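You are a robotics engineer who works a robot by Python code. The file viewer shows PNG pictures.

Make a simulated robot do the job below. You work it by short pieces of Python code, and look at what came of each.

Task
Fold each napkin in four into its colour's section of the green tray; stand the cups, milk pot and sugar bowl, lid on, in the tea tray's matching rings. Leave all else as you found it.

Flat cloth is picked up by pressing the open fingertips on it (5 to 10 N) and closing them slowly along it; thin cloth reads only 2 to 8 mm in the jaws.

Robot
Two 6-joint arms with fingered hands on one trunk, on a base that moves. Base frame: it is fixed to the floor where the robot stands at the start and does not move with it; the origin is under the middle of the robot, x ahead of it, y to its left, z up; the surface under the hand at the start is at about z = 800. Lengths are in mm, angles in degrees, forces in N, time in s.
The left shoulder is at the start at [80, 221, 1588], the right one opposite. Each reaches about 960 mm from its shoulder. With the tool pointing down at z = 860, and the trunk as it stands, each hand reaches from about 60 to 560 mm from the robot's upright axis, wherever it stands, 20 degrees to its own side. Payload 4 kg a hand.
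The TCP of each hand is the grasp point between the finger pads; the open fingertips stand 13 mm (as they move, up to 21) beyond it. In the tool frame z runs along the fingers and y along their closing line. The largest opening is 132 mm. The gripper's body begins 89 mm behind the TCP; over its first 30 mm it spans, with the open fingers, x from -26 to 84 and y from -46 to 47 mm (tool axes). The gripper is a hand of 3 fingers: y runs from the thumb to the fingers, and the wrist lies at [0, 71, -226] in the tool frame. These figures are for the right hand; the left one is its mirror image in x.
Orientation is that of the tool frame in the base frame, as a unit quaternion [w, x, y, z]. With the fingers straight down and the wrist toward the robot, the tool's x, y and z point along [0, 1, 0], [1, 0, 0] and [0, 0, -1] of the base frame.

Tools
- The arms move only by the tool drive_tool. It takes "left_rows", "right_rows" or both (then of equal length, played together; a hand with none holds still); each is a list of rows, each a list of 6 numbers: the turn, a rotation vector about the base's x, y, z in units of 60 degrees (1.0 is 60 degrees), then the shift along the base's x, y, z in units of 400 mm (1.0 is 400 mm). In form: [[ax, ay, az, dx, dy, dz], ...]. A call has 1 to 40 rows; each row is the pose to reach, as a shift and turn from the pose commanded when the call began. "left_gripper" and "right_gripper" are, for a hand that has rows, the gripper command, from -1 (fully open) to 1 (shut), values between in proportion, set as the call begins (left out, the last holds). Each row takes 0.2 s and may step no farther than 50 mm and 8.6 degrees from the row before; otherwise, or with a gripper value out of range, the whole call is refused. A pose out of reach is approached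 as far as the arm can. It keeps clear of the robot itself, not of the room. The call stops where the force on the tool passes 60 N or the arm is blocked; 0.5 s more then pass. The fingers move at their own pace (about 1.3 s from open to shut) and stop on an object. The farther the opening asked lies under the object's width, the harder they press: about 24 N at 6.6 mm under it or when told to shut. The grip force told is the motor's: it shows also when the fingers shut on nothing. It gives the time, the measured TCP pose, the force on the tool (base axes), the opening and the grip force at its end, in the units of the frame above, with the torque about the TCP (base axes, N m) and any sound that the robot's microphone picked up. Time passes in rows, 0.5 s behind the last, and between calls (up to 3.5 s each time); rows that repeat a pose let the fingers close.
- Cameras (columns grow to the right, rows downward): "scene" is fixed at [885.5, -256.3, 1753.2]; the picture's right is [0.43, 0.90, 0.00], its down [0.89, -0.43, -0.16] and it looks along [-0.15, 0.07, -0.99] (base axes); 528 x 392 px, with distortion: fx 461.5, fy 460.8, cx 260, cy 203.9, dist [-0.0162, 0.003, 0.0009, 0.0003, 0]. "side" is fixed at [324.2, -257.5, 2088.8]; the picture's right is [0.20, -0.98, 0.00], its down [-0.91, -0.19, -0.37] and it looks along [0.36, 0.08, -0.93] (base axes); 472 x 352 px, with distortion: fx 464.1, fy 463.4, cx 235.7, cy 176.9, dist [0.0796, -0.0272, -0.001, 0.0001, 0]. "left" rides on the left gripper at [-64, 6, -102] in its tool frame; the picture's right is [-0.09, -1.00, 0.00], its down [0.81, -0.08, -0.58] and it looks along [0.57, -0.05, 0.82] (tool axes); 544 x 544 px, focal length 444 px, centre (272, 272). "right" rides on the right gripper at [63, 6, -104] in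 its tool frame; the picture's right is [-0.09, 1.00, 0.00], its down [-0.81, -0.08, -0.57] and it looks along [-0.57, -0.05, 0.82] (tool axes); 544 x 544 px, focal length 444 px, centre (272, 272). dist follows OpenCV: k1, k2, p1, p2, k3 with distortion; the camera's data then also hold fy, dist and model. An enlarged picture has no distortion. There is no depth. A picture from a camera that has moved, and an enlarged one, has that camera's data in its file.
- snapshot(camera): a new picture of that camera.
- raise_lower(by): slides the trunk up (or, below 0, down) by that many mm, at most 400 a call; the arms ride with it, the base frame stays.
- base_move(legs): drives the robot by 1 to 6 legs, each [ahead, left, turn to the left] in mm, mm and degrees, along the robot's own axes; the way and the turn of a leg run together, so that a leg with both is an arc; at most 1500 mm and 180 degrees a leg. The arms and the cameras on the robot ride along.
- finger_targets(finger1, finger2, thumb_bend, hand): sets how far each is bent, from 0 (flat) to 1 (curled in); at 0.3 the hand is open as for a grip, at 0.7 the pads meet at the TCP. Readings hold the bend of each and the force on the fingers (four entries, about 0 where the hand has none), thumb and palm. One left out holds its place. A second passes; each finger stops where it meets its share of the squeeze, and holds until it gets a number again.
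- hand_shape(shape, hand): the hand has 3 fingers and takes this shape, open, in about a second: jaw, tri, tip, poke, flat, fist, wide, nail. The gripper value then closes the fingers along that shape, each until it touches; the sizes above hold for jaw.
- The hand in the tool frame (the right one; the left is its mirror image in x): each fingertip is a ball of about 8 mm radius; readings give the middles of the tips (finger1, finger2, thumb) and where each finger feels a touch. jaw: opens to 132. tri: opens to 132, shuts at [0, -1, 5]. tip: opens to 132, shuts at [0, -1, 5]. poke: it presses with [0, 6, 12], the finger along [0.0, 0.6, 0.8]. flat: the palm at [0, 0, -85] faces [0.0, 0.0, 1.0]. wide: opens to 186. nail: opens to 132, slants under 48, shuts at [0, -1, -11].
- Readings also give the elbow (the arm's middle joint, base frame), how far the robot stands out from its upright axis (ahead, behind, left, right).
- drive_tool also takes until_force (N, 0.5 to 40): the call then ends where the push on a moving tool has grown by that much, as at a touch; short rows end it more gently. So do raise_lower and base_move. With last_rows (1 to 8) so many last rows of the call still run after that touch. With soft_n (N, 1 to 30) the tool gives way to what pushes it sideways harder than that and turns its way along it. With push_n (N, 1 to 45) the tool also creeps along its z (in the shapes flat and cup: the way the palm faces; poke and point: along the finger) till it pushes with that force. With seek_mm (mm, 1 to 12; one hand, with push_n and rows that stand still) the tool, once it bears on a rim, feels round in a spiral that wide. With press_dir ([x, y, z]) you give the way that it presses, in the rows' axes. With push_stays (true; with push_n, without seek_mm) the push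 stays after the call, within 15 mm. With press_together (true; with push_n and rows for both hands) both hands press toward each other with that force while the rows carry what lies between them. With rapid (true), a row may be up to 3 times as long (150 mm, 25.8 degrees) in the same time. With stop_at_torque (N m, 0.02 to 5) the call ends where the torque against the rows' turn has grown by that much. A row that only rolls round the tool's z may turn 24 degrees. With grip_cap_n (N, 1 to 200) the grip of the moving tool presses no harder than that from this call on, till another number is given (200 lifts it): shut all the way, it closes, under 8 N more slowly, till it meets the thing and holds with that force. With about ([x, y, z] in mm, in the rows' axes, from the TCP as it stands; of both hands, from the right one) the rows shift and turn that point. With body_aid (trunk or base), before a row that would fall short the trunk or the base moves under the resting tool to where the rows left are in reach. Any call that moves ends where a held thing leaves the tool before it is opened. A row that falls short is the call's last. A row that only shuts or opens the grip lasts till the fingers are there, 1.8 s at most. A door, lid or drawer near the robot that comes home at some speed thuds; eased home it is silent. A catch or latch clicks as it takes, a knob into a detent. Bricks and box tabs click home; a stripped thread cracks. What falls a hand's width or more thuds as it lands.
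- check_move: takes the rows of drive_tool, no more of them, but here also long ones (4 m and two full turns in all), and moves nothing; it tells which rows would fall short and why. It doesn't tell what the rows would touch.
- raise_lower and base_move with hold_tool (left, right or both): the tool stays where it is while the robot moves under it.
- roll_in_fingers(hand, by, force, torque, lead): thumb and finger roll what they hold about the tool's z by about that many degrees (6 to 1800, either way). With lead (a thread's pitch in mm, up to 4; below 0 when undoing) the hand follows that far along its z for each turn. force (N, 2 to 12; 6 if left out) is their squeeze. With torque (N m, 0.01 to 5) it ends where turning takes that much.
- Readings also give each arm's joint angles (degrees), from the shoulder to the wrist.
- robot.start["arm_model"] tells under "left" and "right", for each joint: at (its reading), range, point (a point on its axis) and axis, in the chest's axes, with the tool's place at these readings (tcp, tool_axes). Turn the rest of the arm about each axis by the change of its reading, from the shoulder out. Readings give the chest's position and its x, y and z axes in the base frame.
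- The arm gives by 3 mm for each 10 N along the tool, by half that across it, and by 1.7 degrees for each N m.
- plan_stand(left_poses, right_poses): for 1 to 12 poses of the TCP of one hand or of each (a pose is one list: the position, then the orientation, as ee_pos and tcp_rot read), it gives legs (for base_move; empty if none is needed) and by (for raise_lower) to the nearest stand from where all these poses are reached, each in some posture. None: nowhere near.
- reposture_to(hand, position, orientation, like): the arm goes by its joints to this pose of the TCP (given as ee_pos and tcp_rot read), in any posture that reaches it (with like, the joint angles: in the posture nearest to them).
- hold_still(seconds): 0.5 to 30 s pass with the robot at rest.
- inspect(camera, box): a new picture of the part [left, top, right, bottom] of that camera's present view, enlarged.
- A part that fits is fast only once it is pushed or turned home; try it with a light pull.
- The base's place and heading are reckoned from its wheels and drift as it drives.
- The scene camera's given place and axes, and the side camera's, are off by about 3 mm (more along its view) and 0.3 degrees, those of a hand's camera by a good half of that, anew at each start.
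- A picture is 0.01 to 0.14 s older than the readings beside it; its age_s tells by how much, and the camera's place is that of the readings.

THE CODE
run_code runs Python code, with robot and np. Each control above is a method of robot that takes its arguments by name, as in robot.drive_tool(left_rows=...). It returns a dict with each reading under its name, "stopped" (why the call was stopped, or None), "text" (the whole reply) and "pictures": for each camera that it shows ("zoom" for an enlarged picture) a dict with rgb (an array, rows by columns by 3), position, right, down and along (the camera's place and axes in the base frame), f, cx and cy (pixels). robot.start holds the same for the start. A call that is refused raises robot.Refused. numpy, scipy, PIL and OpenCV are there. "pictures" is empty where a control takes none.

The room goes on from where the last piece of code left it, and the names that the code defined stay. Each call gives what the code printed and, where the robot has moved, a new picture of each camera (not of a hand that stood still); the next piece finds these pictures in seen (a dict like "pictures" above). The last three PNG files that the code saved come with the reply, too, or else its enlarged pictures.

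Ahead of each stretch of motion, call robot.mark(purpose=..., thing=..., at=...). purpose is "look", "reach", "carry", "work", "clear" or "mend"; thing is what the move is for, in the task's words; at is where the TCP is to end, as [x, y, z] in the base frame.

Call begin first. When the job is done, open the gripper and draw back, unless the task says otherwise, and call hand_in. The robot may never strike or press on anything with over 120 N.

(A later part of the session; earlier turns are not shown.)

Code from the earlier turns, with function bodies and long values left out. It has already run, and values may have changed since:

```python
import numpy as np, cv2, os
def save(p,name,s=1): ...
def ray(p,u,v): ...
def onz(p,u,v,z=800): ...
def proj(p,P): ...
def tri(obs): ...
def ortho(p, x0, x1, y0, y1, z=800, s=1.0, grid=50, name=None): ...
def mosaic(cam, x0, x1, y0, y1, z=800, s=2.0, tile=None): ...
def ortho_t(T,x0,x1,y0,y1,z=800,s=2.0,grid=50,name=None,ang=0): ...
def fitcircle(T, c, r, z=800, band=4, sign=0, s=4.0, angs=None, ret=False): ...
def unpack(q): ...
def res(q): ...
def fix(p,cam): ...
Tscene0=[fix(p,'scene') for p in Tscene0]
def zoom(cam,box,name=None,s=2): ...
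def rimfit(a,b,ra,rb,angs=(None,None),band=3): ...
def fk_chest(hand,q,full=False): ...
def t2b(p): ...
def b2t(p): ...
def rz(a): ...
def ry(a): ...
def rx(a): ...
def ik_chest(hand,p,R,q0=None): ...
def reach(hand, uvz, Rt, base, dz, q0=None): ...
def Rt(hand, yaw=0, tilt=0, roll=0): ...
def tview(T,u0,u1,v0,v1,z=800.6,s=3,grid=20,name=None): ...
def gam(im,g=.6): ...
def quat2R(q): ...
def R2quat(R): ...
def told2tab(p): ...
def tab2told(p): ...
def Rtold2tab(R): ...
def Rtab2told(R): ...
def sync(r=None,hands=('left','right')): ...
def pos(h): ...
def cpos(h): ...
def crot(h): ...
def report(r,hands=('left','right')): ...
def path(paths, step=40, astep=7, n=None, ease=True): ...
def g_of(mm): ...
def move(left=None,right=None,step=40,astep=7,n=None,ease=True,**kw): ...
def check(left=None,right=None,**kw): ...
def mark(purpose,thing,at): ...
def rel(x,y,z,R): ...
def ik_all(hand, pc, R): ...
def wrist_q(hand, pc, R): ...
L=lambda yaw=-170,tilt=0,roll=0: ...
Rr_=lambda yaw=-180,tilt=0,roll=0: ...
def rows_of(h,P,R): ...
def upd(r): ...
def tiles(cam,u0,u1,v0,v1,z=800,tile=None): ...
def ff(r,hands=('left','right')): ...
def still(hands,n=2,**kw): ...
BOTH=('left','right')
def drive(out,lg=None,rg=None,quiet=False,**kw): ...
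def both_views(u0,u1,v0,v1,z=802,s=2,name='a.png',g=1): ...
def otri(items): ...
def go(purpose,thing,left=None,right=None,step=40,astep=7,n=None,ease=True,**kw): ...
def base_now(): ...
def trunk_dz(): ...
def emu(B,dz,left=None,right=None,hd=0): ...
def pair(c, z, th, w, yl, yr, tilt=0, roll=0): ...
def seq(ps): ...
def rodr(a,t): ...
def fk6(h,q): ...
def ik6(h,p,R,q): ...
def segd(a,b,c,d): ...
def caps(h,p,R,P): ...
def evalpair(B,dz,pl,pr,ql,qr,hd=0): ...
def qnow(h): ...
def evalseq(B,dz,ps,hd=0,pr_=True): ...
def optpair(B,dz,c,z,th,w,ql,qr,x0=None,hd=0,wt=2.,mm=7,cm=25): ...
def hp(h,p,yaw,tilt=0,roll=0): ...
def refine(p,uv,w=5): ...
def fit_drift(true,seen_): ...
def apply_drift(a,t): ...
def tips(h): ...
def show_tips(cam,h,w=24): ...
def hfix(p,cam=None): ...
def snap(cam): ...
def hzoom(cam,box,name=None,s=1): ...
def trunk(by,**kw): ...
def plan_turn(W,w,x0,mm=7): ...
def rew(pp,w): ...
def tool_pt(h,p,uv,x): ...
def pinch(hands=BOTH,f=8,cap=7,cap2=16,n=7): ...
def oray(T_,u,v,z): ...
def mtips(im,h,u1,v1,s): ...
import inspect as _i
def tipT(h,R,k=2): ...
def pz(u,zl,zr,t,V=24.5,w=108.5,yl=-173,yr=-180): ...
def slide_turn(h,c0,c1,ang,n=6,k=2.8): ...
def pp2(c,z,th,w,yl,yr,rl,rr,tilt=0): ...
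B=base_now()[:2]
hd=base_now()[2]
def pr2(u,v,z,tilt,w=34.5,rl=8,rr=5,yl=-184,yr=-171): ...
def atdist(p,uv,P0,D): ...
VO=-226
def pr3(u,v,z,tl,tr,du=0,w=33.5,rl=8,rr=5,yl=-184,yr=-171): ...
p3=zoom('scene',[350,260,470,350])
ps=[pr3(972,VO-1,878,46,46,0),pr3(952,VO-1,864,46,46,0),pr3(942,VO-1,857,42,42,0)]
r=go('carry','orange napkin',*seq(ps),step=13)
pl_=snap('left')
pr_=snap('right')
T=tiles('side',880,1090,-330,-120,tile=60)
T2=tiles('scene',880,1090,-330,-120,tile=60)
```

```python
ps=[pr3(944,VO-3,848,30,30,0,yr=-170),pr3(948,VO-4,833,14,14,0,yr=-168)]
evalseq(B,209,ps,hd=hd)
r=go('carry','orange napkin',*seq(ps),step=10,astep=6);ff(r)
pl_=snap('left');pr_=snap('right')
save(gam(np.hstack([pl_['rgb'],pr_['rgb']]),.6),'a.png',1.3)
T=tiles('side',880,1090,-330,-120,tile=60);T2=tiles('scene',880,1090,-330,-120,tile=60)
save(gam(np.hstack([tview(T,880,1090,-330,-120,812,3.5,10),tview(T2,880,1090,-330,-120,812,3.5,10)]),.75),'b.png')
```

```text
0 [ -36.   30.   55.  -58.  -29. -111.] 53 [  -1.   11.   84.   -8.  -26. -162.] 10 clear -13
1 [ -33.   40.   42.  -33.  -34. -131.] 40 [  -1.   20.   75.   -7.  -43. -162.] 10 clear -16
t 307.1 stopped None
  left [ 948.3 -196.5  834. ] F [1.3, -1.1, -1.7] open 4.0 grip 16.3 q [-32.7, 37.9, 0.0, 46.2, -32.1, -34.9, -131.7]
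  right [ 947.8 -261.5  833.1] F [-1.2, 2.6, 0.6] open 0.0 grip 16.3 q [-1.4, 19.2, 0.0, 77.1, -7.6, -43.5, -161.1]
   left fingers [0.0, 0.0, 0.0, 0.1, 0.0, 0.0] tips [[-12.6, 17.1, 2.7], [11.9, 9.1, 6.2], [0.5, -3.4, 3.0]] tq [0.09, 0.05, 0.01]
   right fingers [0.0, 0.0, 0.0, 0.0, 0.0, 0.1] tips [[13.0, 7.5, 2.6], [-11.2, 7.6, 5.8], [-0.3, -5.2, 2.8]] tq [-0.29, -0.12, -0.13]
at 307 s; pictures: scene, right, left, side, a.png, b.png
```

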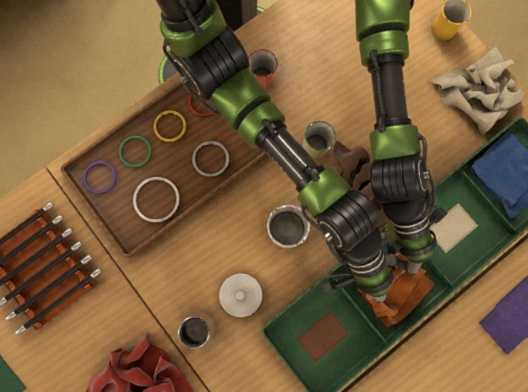

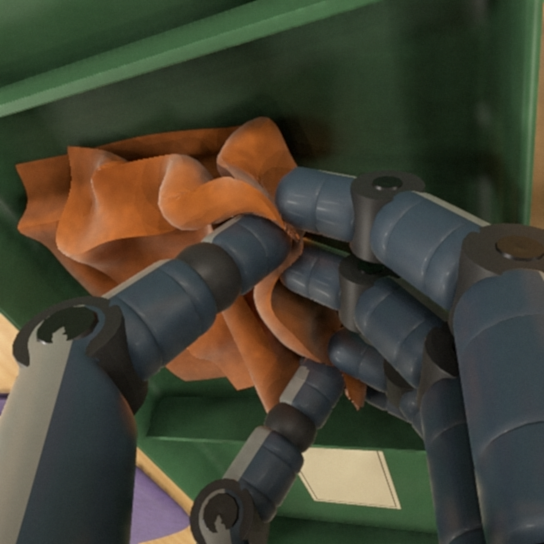

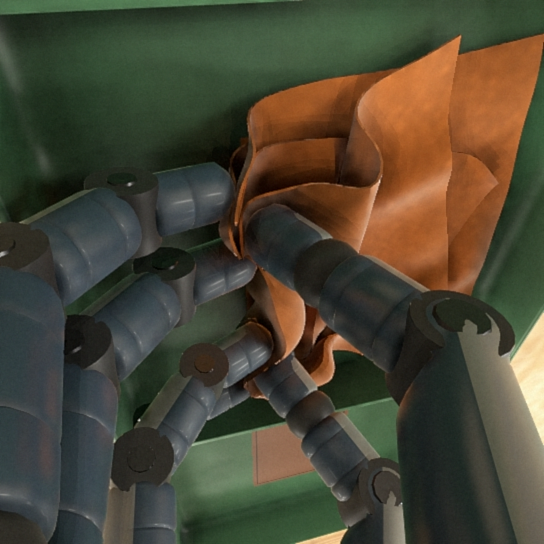

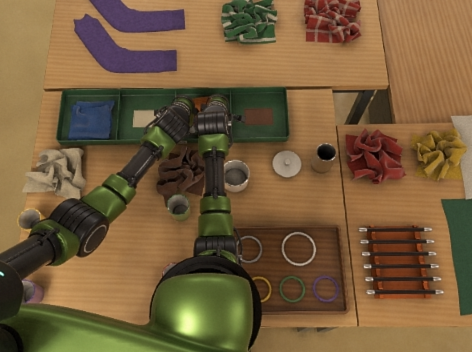

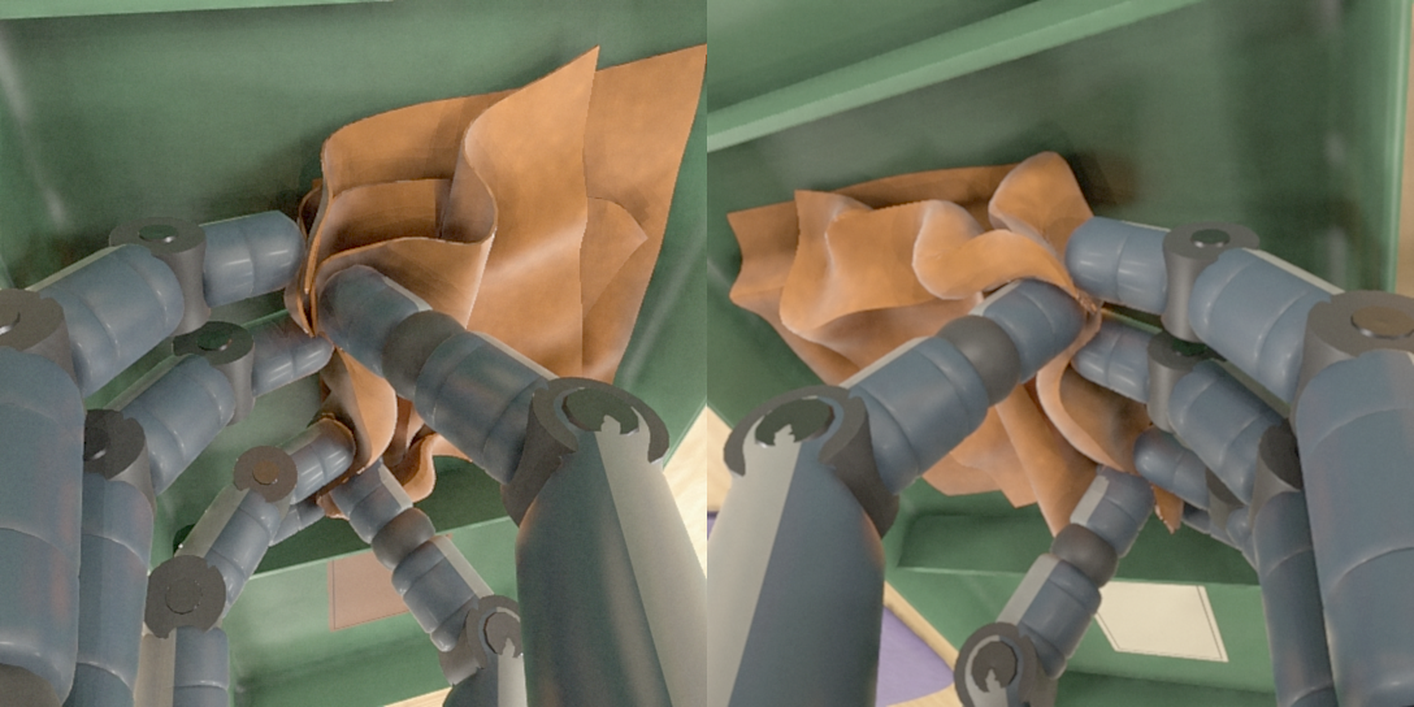

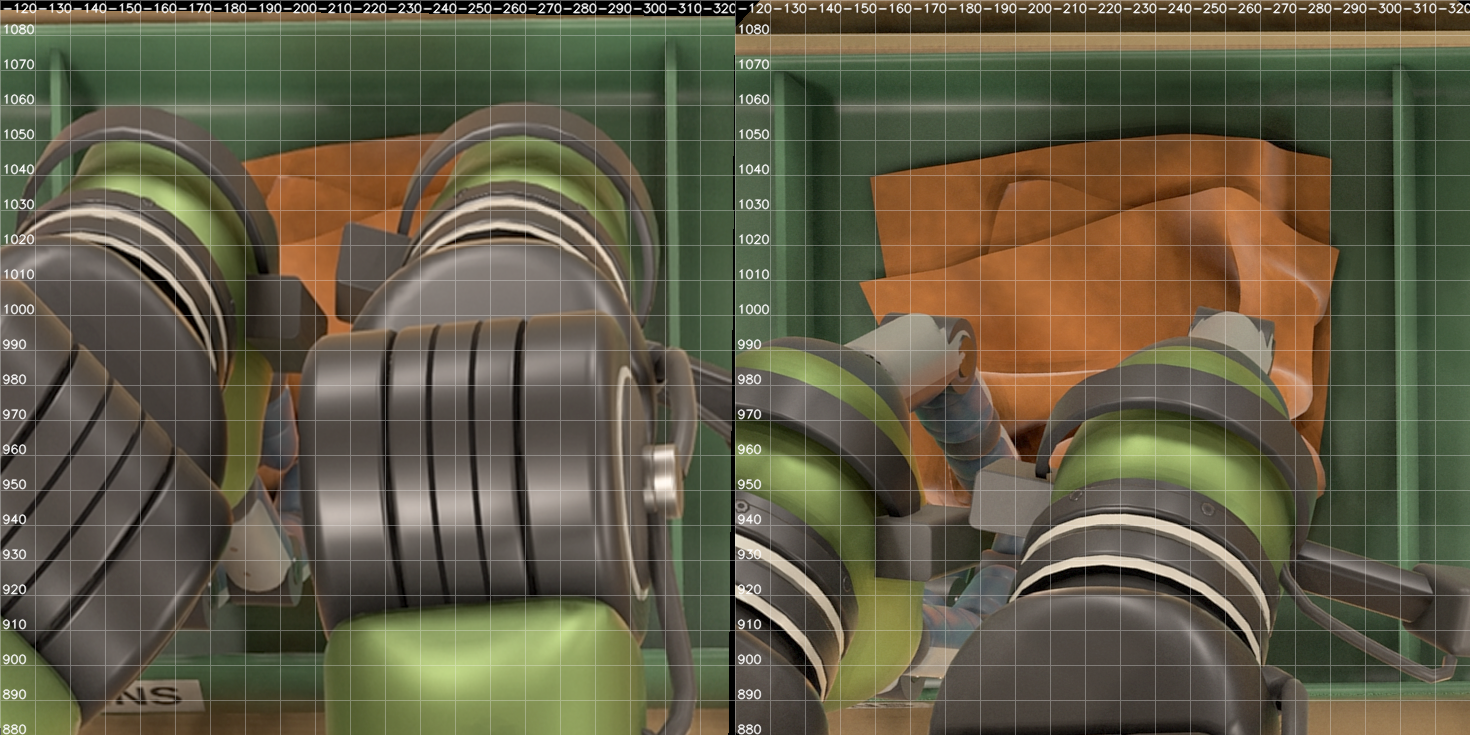

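```python
ps=[pr3(943,VO-3,842,26,26,0,yr=-169),pr3(938,VO-3,851,37,37,0,yr=-170)]
r=go('carry','orange napkin',*seq(ps),step=10,astep=7);ff(r)
mark('clear','orange napkin',(905,VO+34,905))
r=still(BOTH,1,lg=15,rg=13,quiet=True)
ps=[pr3(922,VO-3,869,36,36,0,yr=-170),pr3(905,VO-3,905,32,32,0,w=42,yr=-170),pr3(880,VO-3,935,28,28,0,w=60,yr=-170)]
r=go('clear','orange napkin',*seq(ps),step=18)
T=tiles('side',880,1090,-330,-120,tile=60);T2=tiles('scene',880,1090,-330,-120,tile=60)
save(gam(np.hstack([tview(T,880,1090,-330,-120,812,3.5,10),tview(T2,880,1090,-330,-120,812,3.5,10)]),.75),'b.png')
pl_=snap('left');pr_=snap('right')
save(gam(np.hstack([pl_['rgb'],pr_['rgb']]),.6),'a.png',1.3)
```

```text
t 308.7 stopped None
  left [ 938.2 -195.2  851.7] F [1.6, -1.7, -0.8] open 4.3 grip 15.9 q [-36.9, 25.5, 0.0, 59.3, -73.9, -27.9, -97.9]
  right [ 937.9 -260.2  851. ] F [-1.3, 2.5, -1.3] open 0.0 grip 15.7 q [-1.7, 6.5, 0.0, 86.4, -16.1, -17.2, -153.5]
   left fingers [0.0, 0.2, 0.1, 0.0, 0.0, 0.0] tips [[-12.6, 17.1, 2.7], [11.9, 9.1, 6.2], [0.5, -3.4, 3.0]] tq [0.16, 0.05, 0.12]
   right fingers [0.0, 0.0, 0.1, 0.0, 0.0, 0.0] tips [[13.0, 7.5, 2.6], [-11.2, 7.6, 5.8], [-0.3, -5.2, 2.8]] tq [-0.11, -0.23, -0.22]
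t 312.7 stopped None
  left [ 880.9 -169.3  935. ] F [1.6, -0.1, -0.8] open 15.5 grip 0.1 q [-36.9, 18.0, 0.0, 89.1, -36.0, -46.4, -137.4]
  right [ 879.5 -287.4  934.9] F [-0.9, 2.3, -0.5] open 12.1 grip 0.0 q [2.1, 3.2, 0.0, 109.3, -1.7, -45.0, -168.6]
at 313 s; pictures: scene, right, left, side, b.png, a.png
```

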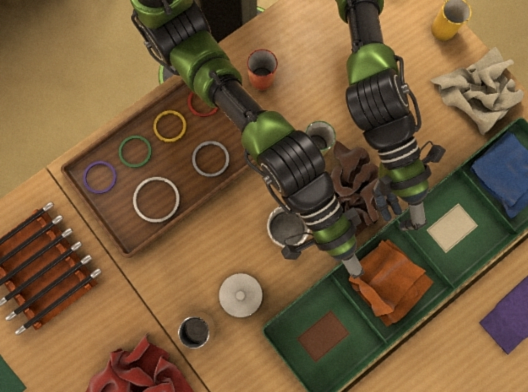

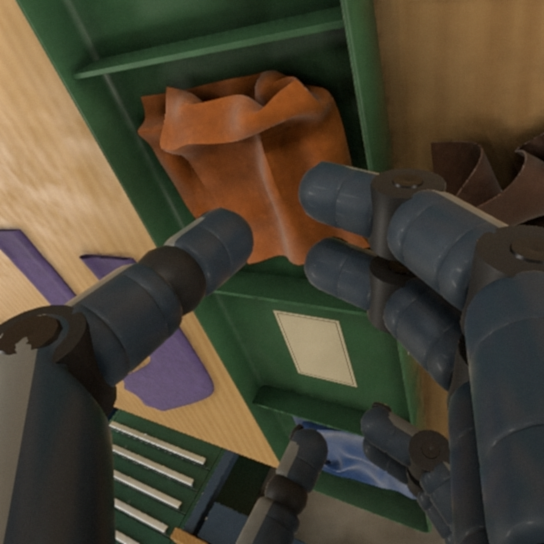

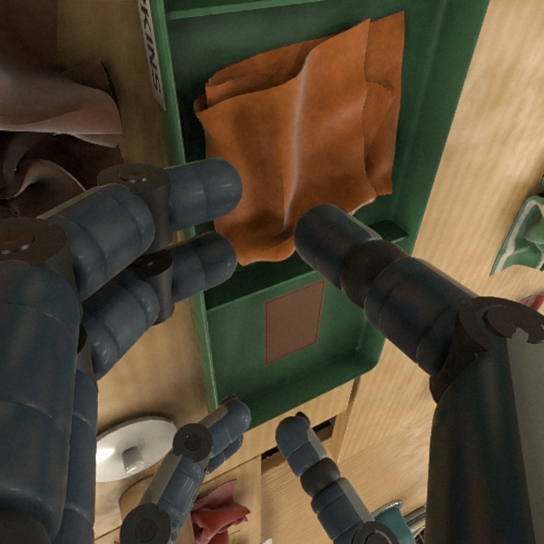

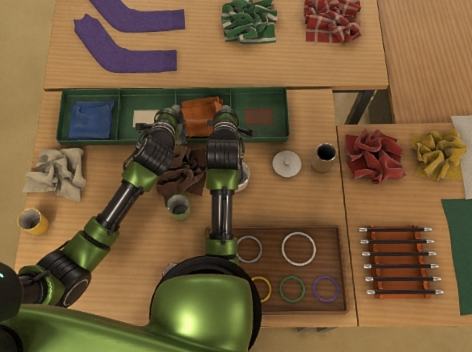

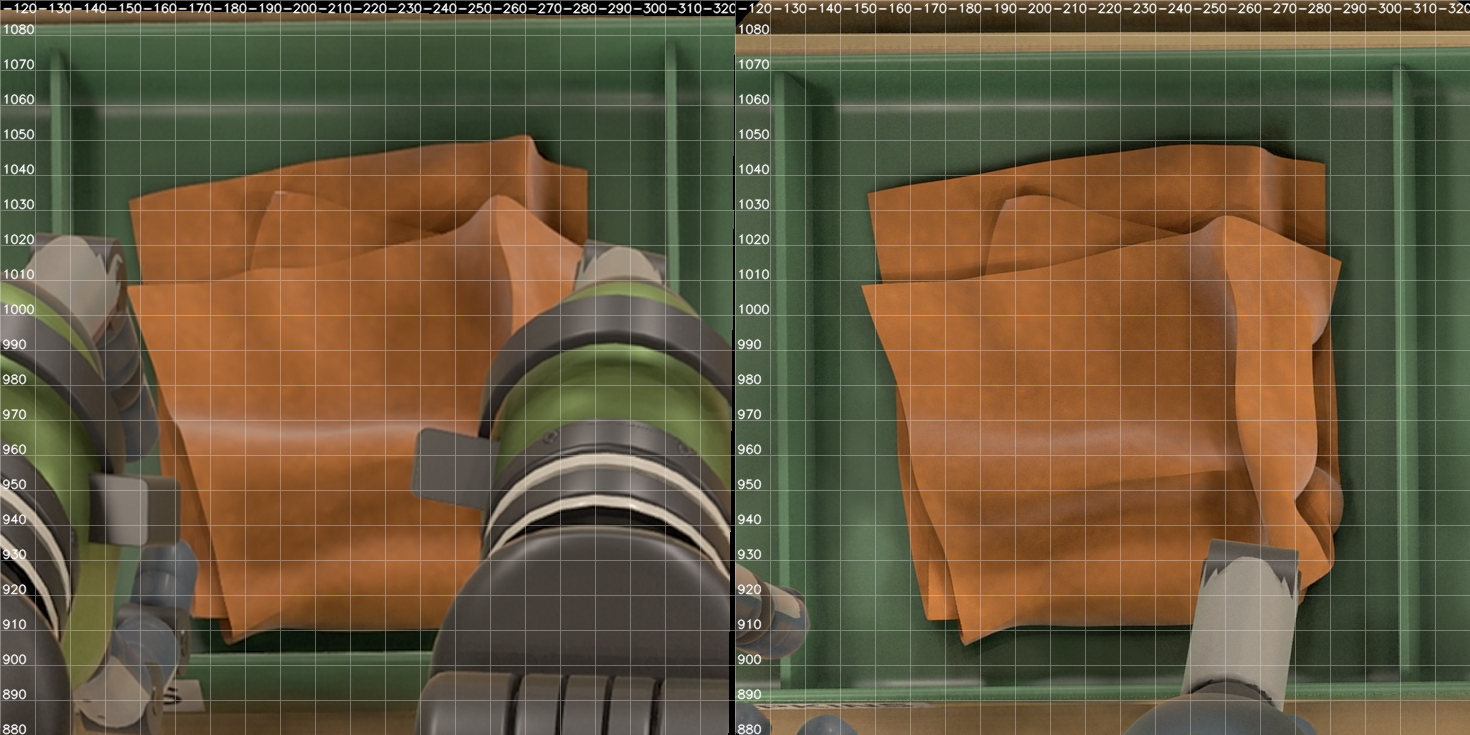

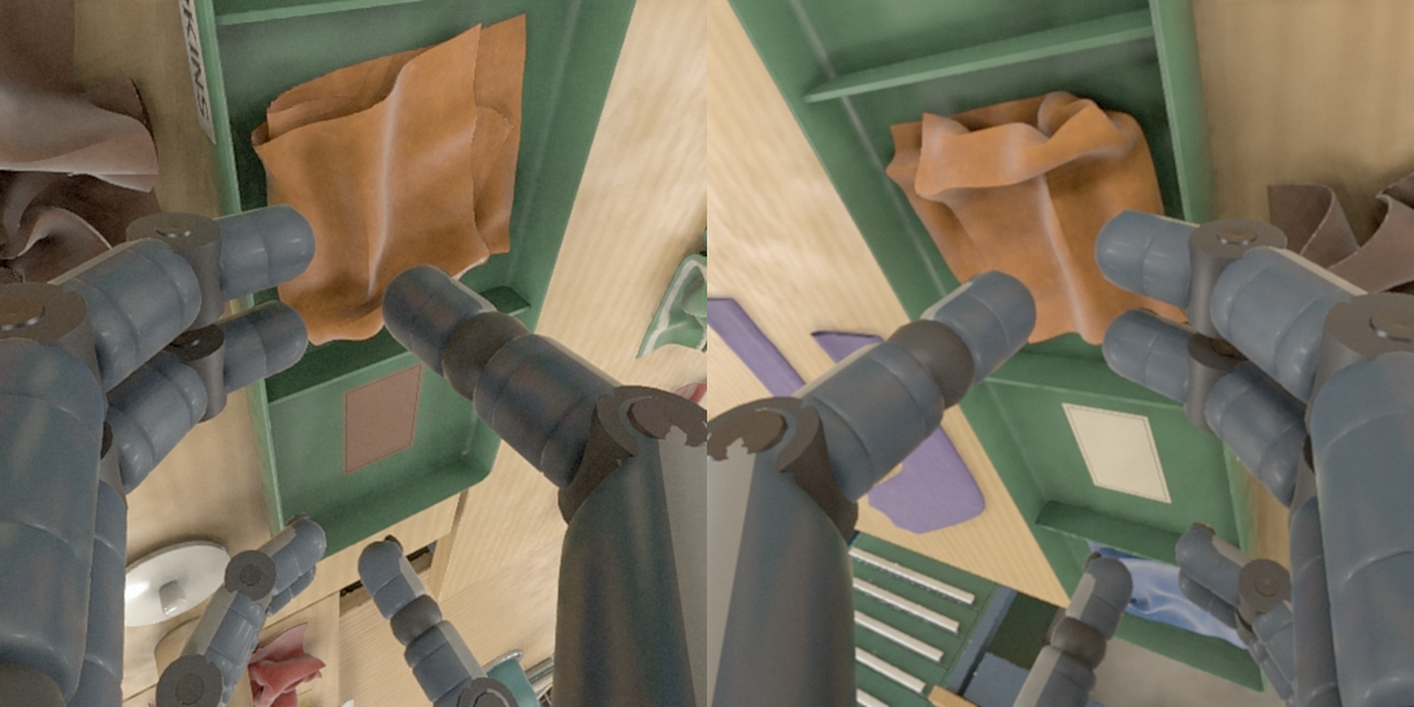

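```python
T=tiles('side',670,900,90,320,tile=70);T2=tiles('scene',670,900,90,320,tile=70)
save(gam(np.hstack([tview(T,670,900,90,320,803,3.3,10),tview(T2,670,900,90,320,803,3.3,10)]),.9),'a.png')
T3=tiles('side',880,1080,20,220,tile=60);T4=tiles('scene',880,1080,20,220,tile=60)
save(gam(np.hstack([tview(T3,880,1080,20,220,810,3.6,10),tview(T4,880,1080,20,220,810,3.6,10)]),.7),'b.png')
```

```text
at 313 s; pictures: a.png, b.png
```

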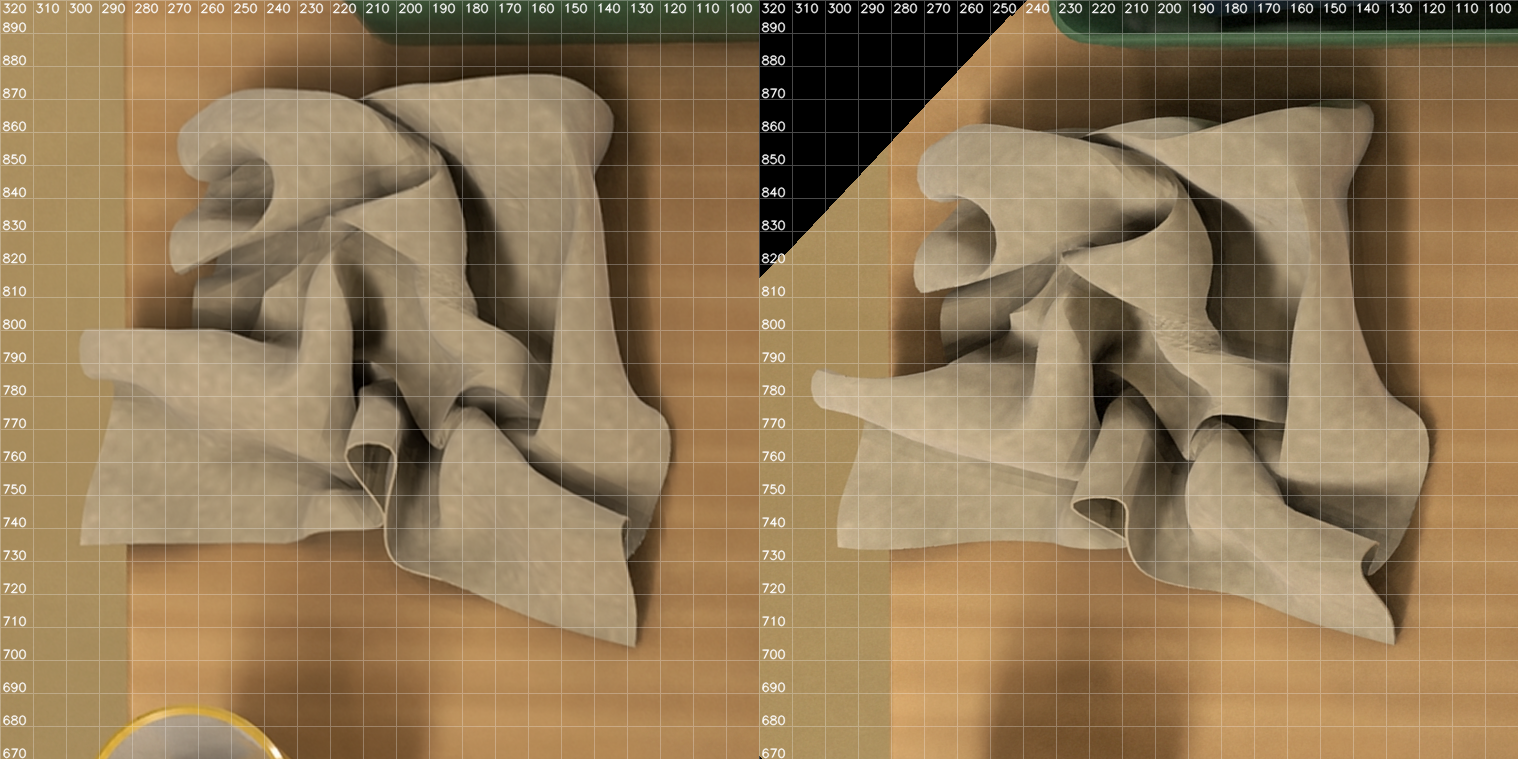

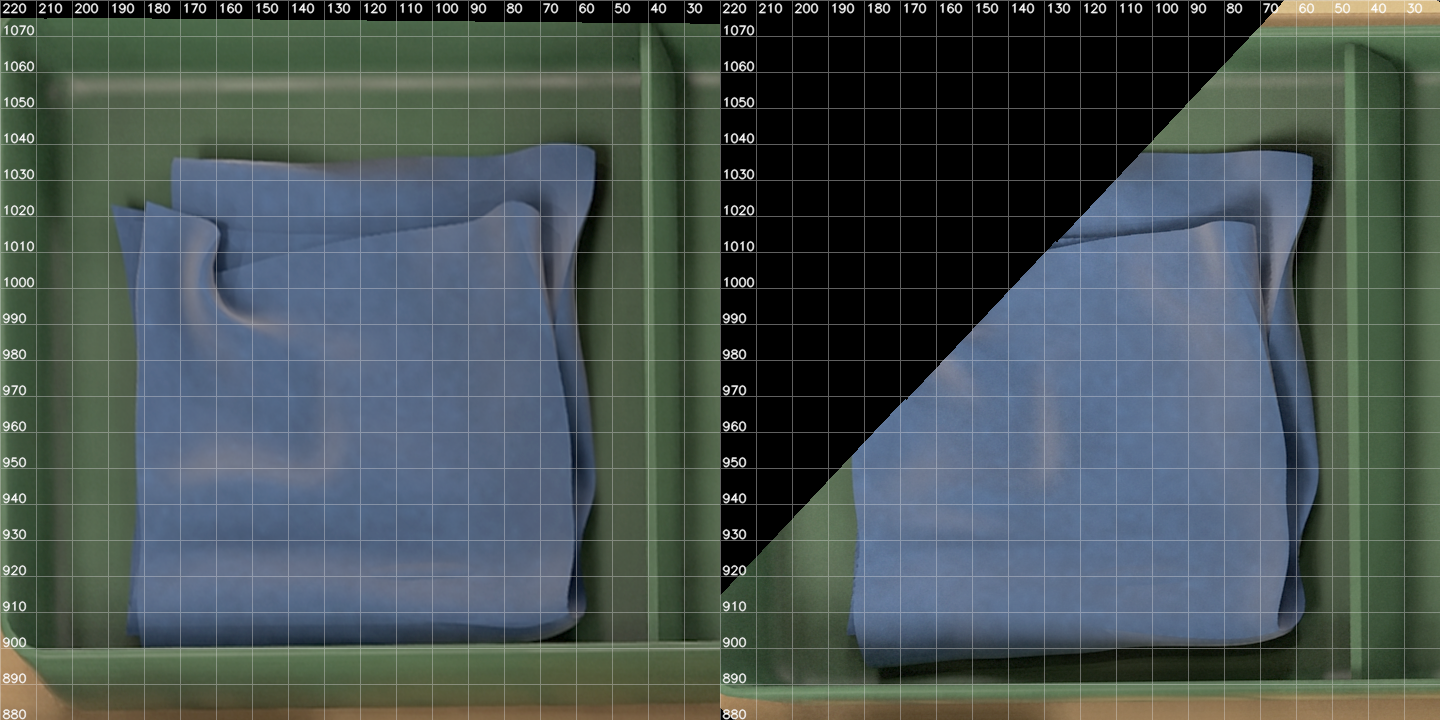

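```python
def thumbpose(h,uv,zt,yaw,tilt,roll,op=26):
    R=Rt(h,yaw,tilt,roll);o=R@np.array([0,-(op/2+9.3),3.7])
    return (np.array([uv[0],uv[1],zt],float)-o,R)     # zt = height of the thumb tip's middle
ZT=810.0
aL=thumbpose('left',(747,274),ZT+3,-150,-7,0);aR=thumbpose('right',(719,141),ZT+3,-192,-7,6)
up=lambda p,dz_:(p[0]+[0,0,dz_],p[1])
pl=[((830,-20,935),Rt('left',-175,15,5)),((760,190,915),Rt('left',-155,0,0)),up(aL,38),aL]
pr=[((820,-150,935),Rt('right',-178,15,4)),((730,60,915),Rt('right',-188,0,6)),up(aR,38),aR]
ps=[(thumbpose('left',(738,205),ZT,-158,-7,0),thumbpose('right',(690,40),ZT,-188,-7,3)),
    (thumbpose('left',(690,152),ZT,-166,-7,0),thumbpose('right',(650,-55),ZT,-184,-7,1)),
    (thumbpose('left',(600,140),ZT,-172,-7,0),thumbpose('right',(590,-84),ZT,-180,-7,0)),
    (thumbpose('left',(485,138),ZT,-174,-7,0),thumbpose('right',(485,-87),ZT,-180,-7,0))]
P=[((np.array(a[0],float),a[1]),(np.array(b[0],float),b[1])) for a,b in zip(pl,pr)]
evalseq(B,209,P+ps,hd=hd)
r=go('reach','cream napkin',pl,pr,step=42,lg=26,rg=26)
pl_=snap('left');pr_=snap('right')
save(gam(np.hstack([mtips(tview([pl_],690,810,210,320,802,5,10),'left',810,320,5),mtips(tview([pr_],660,780,90,200,802,5,10),'right',780,200,5)]),.9),'a.png')
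```

```text
0 [ -24.   10.  107.  -20.  -66. -150.] 22 [ -17.    6.  112.  -13.  -65. -160.] 12 clear 33
1 [  -1.    4.  115.  -16.  -83. -158.] 14 [ -41.   15.  101.  -17.  -78. -147.] 25 clear 14
2 [   9.    2.  108.  -14.  -80. -162.] 10 [ -47.   20.   84.  -15.  -73. -141.] 31 clear 11
3 [   9.    1.  103.  -15.  -74. -161.] 11 [ -47.   20.   79.  -16.  -67. -139.] 33 clear 11
4 [   1.   -2.  106.  -14.  -74. -160.] 12 [ -43.    7.   96.  -17.  -74. -142.] 30 clear 40
5 [  -7.   -9.  114.  -13.  -74. -160.] 12 [ -38.   -5.  110.  -17.  -76. -145.] 27 clear 76
6 [ -10.  -24.  125.  -11.  -70. -162.] 10 [ -42.  -14.  118.  -22.  -79. -138.] 29 clear 87
7 [ -19.  -43.  135.  -15.  -62. -153.] 12 [ -61.  -25.  126.  -29.  -85. -120.] 21 clear 91
t 317.4 stopped None
  left [729.2 263.  819.3] F [0.1, 0.9, -1.2] open 26.4 grip 0.0 q [9.5, 0.4, 0.0, 103.7, -14.4, -72.9, -161.0]
  right [696.9 138.1 819.5] F [1.2, 0.7, 0.6] open 24.2 grip 0.0 q [-48.4, 19.7, 0.0, 78.5, -16.6, -67.1, -137.9]
at 317 s; pictures: scene, right, left, side, a.png
```

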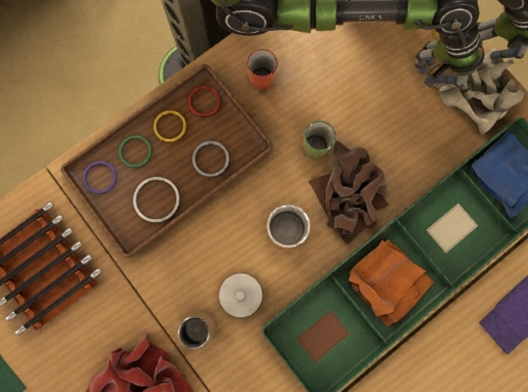

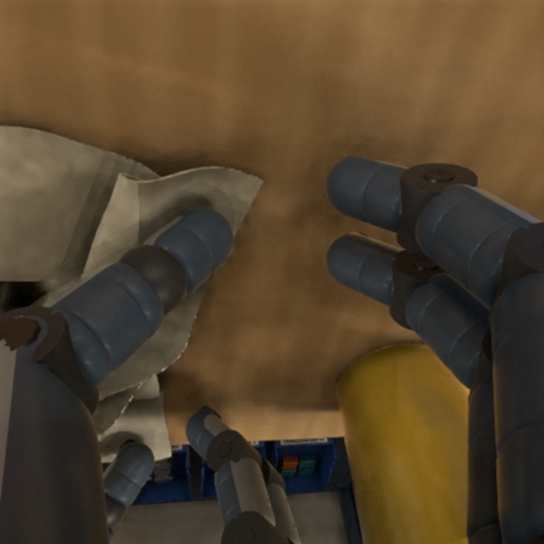

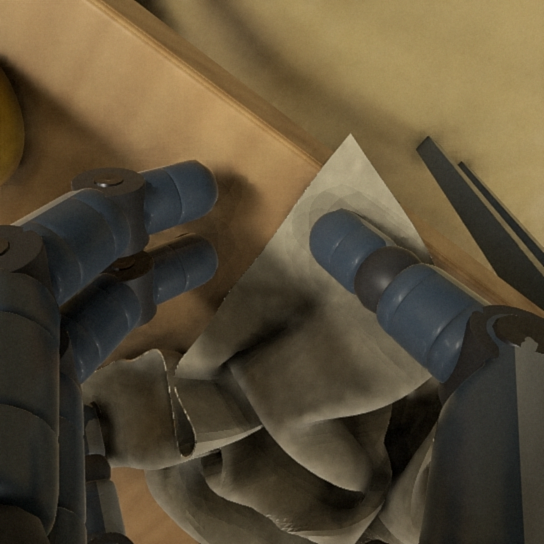

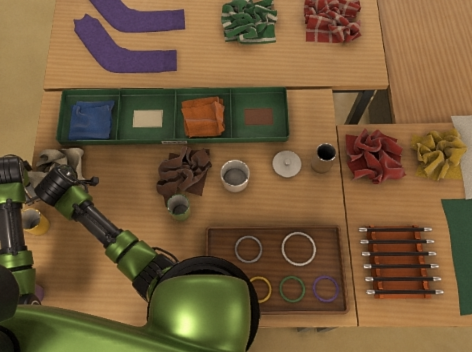

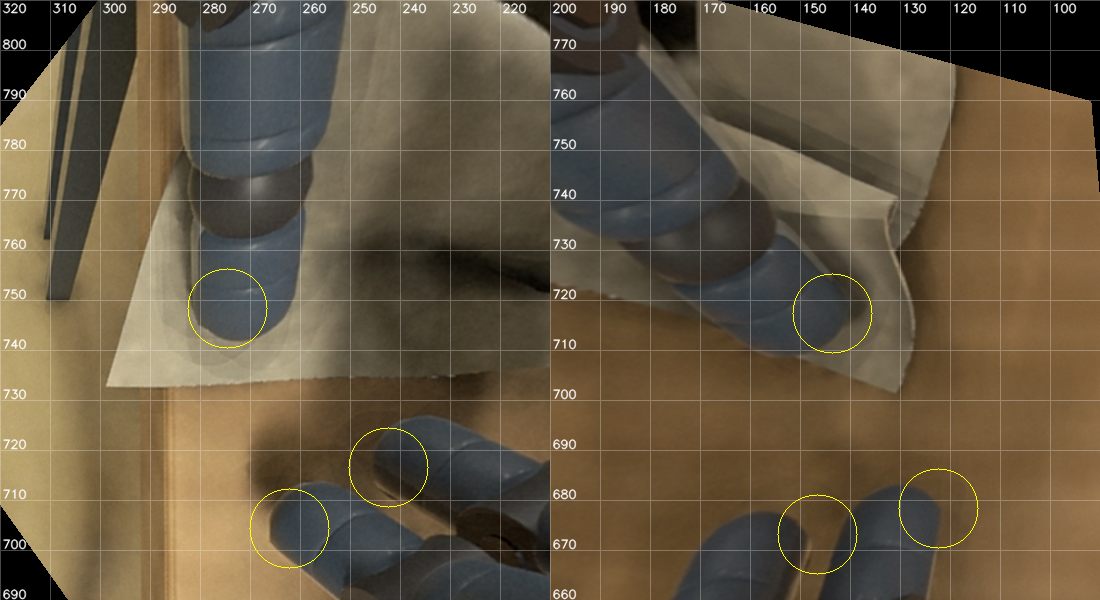

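```python
mark('work','cream napkin',(470,137,816))
r=still(BOTH,3,push_n=6);ff(r)
sync()
def tp(h,uv,yaw,roll):
    p,R=thumbpose(h,uv,0,yaw,-7,roll); p[2]=cpos(h)[2]; return (p,R)
ps=[(tp('left',(740,205),-158,0),tp('right',(692,42),-188,3)),
    (tp('left',(692,152),-166,0),tp('right',(655,-52),-184,1)),
    (tp('left',(600,139),-172,0),tp('right',(590,-80),-180,0)),
    (tp('left',(490,137),-174,0),tp('right',(486,-84),-180,0))]
r=go('work','cream napkin',*seq(ps),step=24,push_n=6);ff(r)
T,T2=both_views(440,800,-150,200,z=802,s=2,name='b.png')
```

```text
t 318.7 stopped None
  left [729.5 263.3 816.4] F [1.2, 1.7, 9.3] open 26.7 grip 0.1 q [9.6, 0.2, 0.0, 103.4, -14.7, -71.6, -160.7]
  right [697.8 138.4 816.5] F [1.9, -0.9, 6.5] open 25.4 grip 0.0 q [-48.5, 19.8, 0.0, 77.7, -17.0, -66.2, -137.6]
   left fingers [0.1, 0.1, 0.1, 0.0, 9.8, 0.1] tips [[-11.4, 21.7, 4.3], [11.9, 20.8, 5.1], [0.7, -20.3, 3.3]] tq [0.19, -0.12, 0.04]
   right fingers [0.0, 0.0, 0.1, 0.1, 4.5, 0.0] tips [[12.6, 20.8, 6.0], [-12.4, 21.2, 5.6], [-0.4, -21.1, 3.9]] tq [-0.12, 0.0, -0.03]
t 323.5 stopped None
  left [468.  133.5 817.7] F [2.9, 0.6, 3.8] open 26.0 grip 0.0 q [-17.6, -43.1, 0.0, 134.6, -14.6, -61.8, -153.6]
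  right [463.  -84.8 817.7] F [1.6, 0.2, 3.7] open 25.4 grip 0.0 q [-62.5, -24.7, 0.0, 125.7, -29.0, -85.1, -118.6]
   left fingers [0.0, 0.0, 0.0, 0.1, 4.5, 0.0] tips [[-11.4, 21.7, 4.3], [11.9, 20.8, 5.1], [-0.4, -23.1, 3.3]] tq [0.04, 0.02, 0.01]
   right fingers [0.0, 0.0, 0.1, 0.1, 3.3, 0.1] tips [[12.6, 20.8, 6.0], [-12.4, 21.2, 5.6], [0.9, -23.2, 4.3]] tq [0.04, -0.03, -0.02]
at 324 s; pictures: scene, right, left, side, b.png
```

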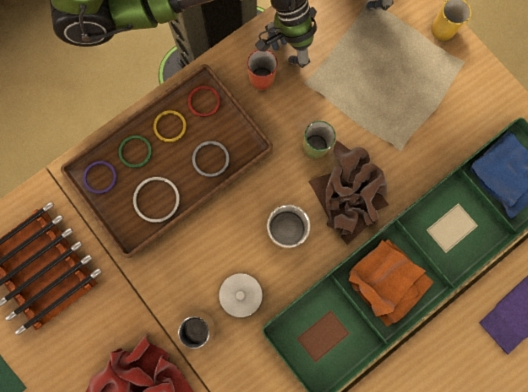

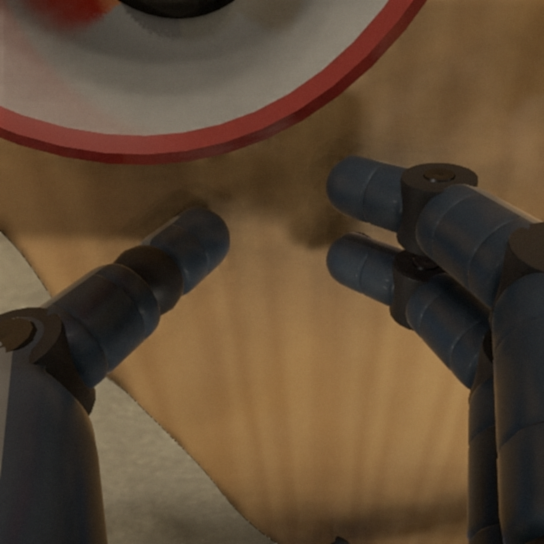

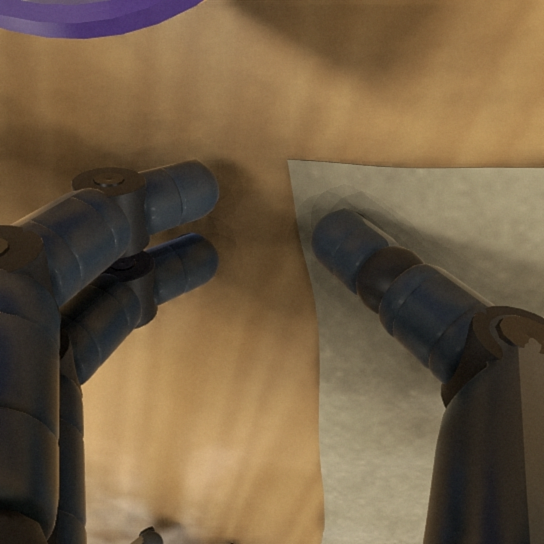

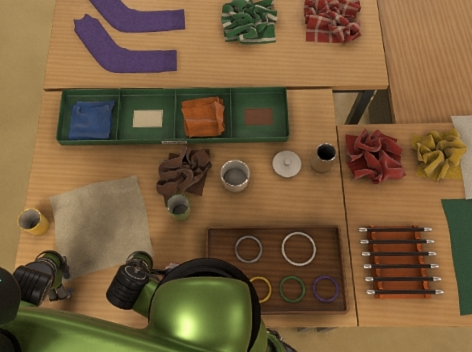

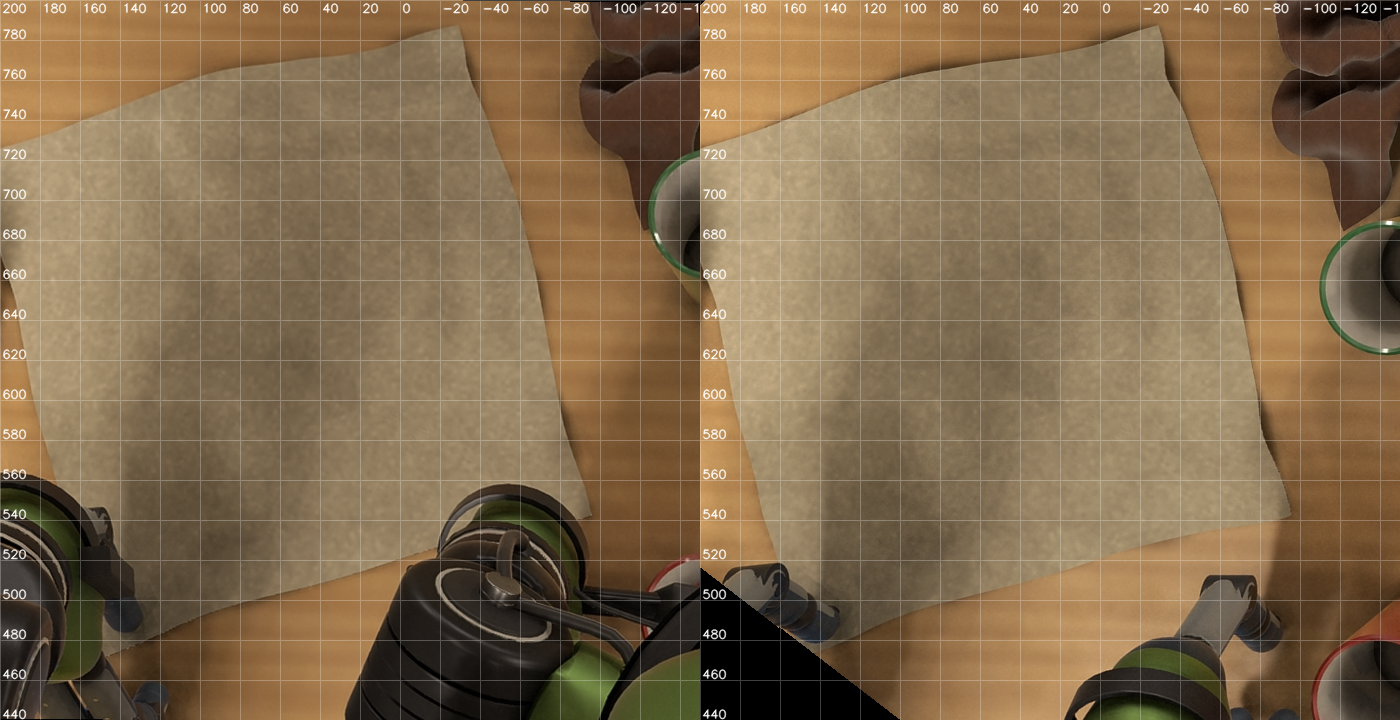

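```python
sync()
def cornerposes(cl,cr,z,inset=19,fwd=27,tilt=0):
    cl=np.array(cl,float);cr=np.array(cr,float);e=(cr-cl)/np.linalg.norm(cr-cl);n=np.array([-e[1],e[0]]);th=np.degrees(np.arctan2(n[1],n[0]))
    return (np.r_[cl+inset*e+fwd*n,z],rz(th)@Rt('left',-180,tilt,0)),(np.r_[cr-inset*e+fwd*n,z],rz(th)@Rt('right',-180,tilt,0))
a,b=cornerposes((472,153),(541,-95),822);print(a[0],b[0])
r=go('reach','cream napkin',[(cpos('left')+[3,1,14],crot('left')),up(a,12),a],[(cpos('right')+[14,2,16],crot('right')),up(b,14),b],step=22)
pl_=snap('left');pr_=snap('right')
save(gam(np.hstack([mtips(tview([pl_],450,560,90,190,802,6,10),'left',560,190,6),mtips(tview([pr_],510,620,-120,-20,802,6,10),'right',620,-20,6)]),.9),'a.png')
T=tiles('scene',590,680,185,275,tile=50);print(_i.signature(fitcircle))
save(np.hstack([tview(t,590,680,185,275,873.5,5,10) for t in (Tscene0,tiles('scene',590,700,185,340,z=873,tile=60))]),'b.png')
```

```text
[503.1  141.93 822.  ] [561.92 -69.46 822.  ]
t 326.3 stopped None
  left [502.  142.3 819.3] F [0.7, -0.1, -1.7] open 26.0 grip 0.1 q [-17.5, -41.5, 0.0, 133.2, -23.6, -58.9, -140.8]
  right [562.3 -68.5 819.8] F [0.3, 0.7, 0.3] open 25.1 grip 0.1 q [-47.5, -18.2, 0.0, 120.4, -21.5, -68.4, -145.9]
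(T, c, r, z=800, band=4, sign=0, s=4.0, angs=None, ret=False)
at 326 s; pictures: scene, right, left, side, a.png, b.png
```

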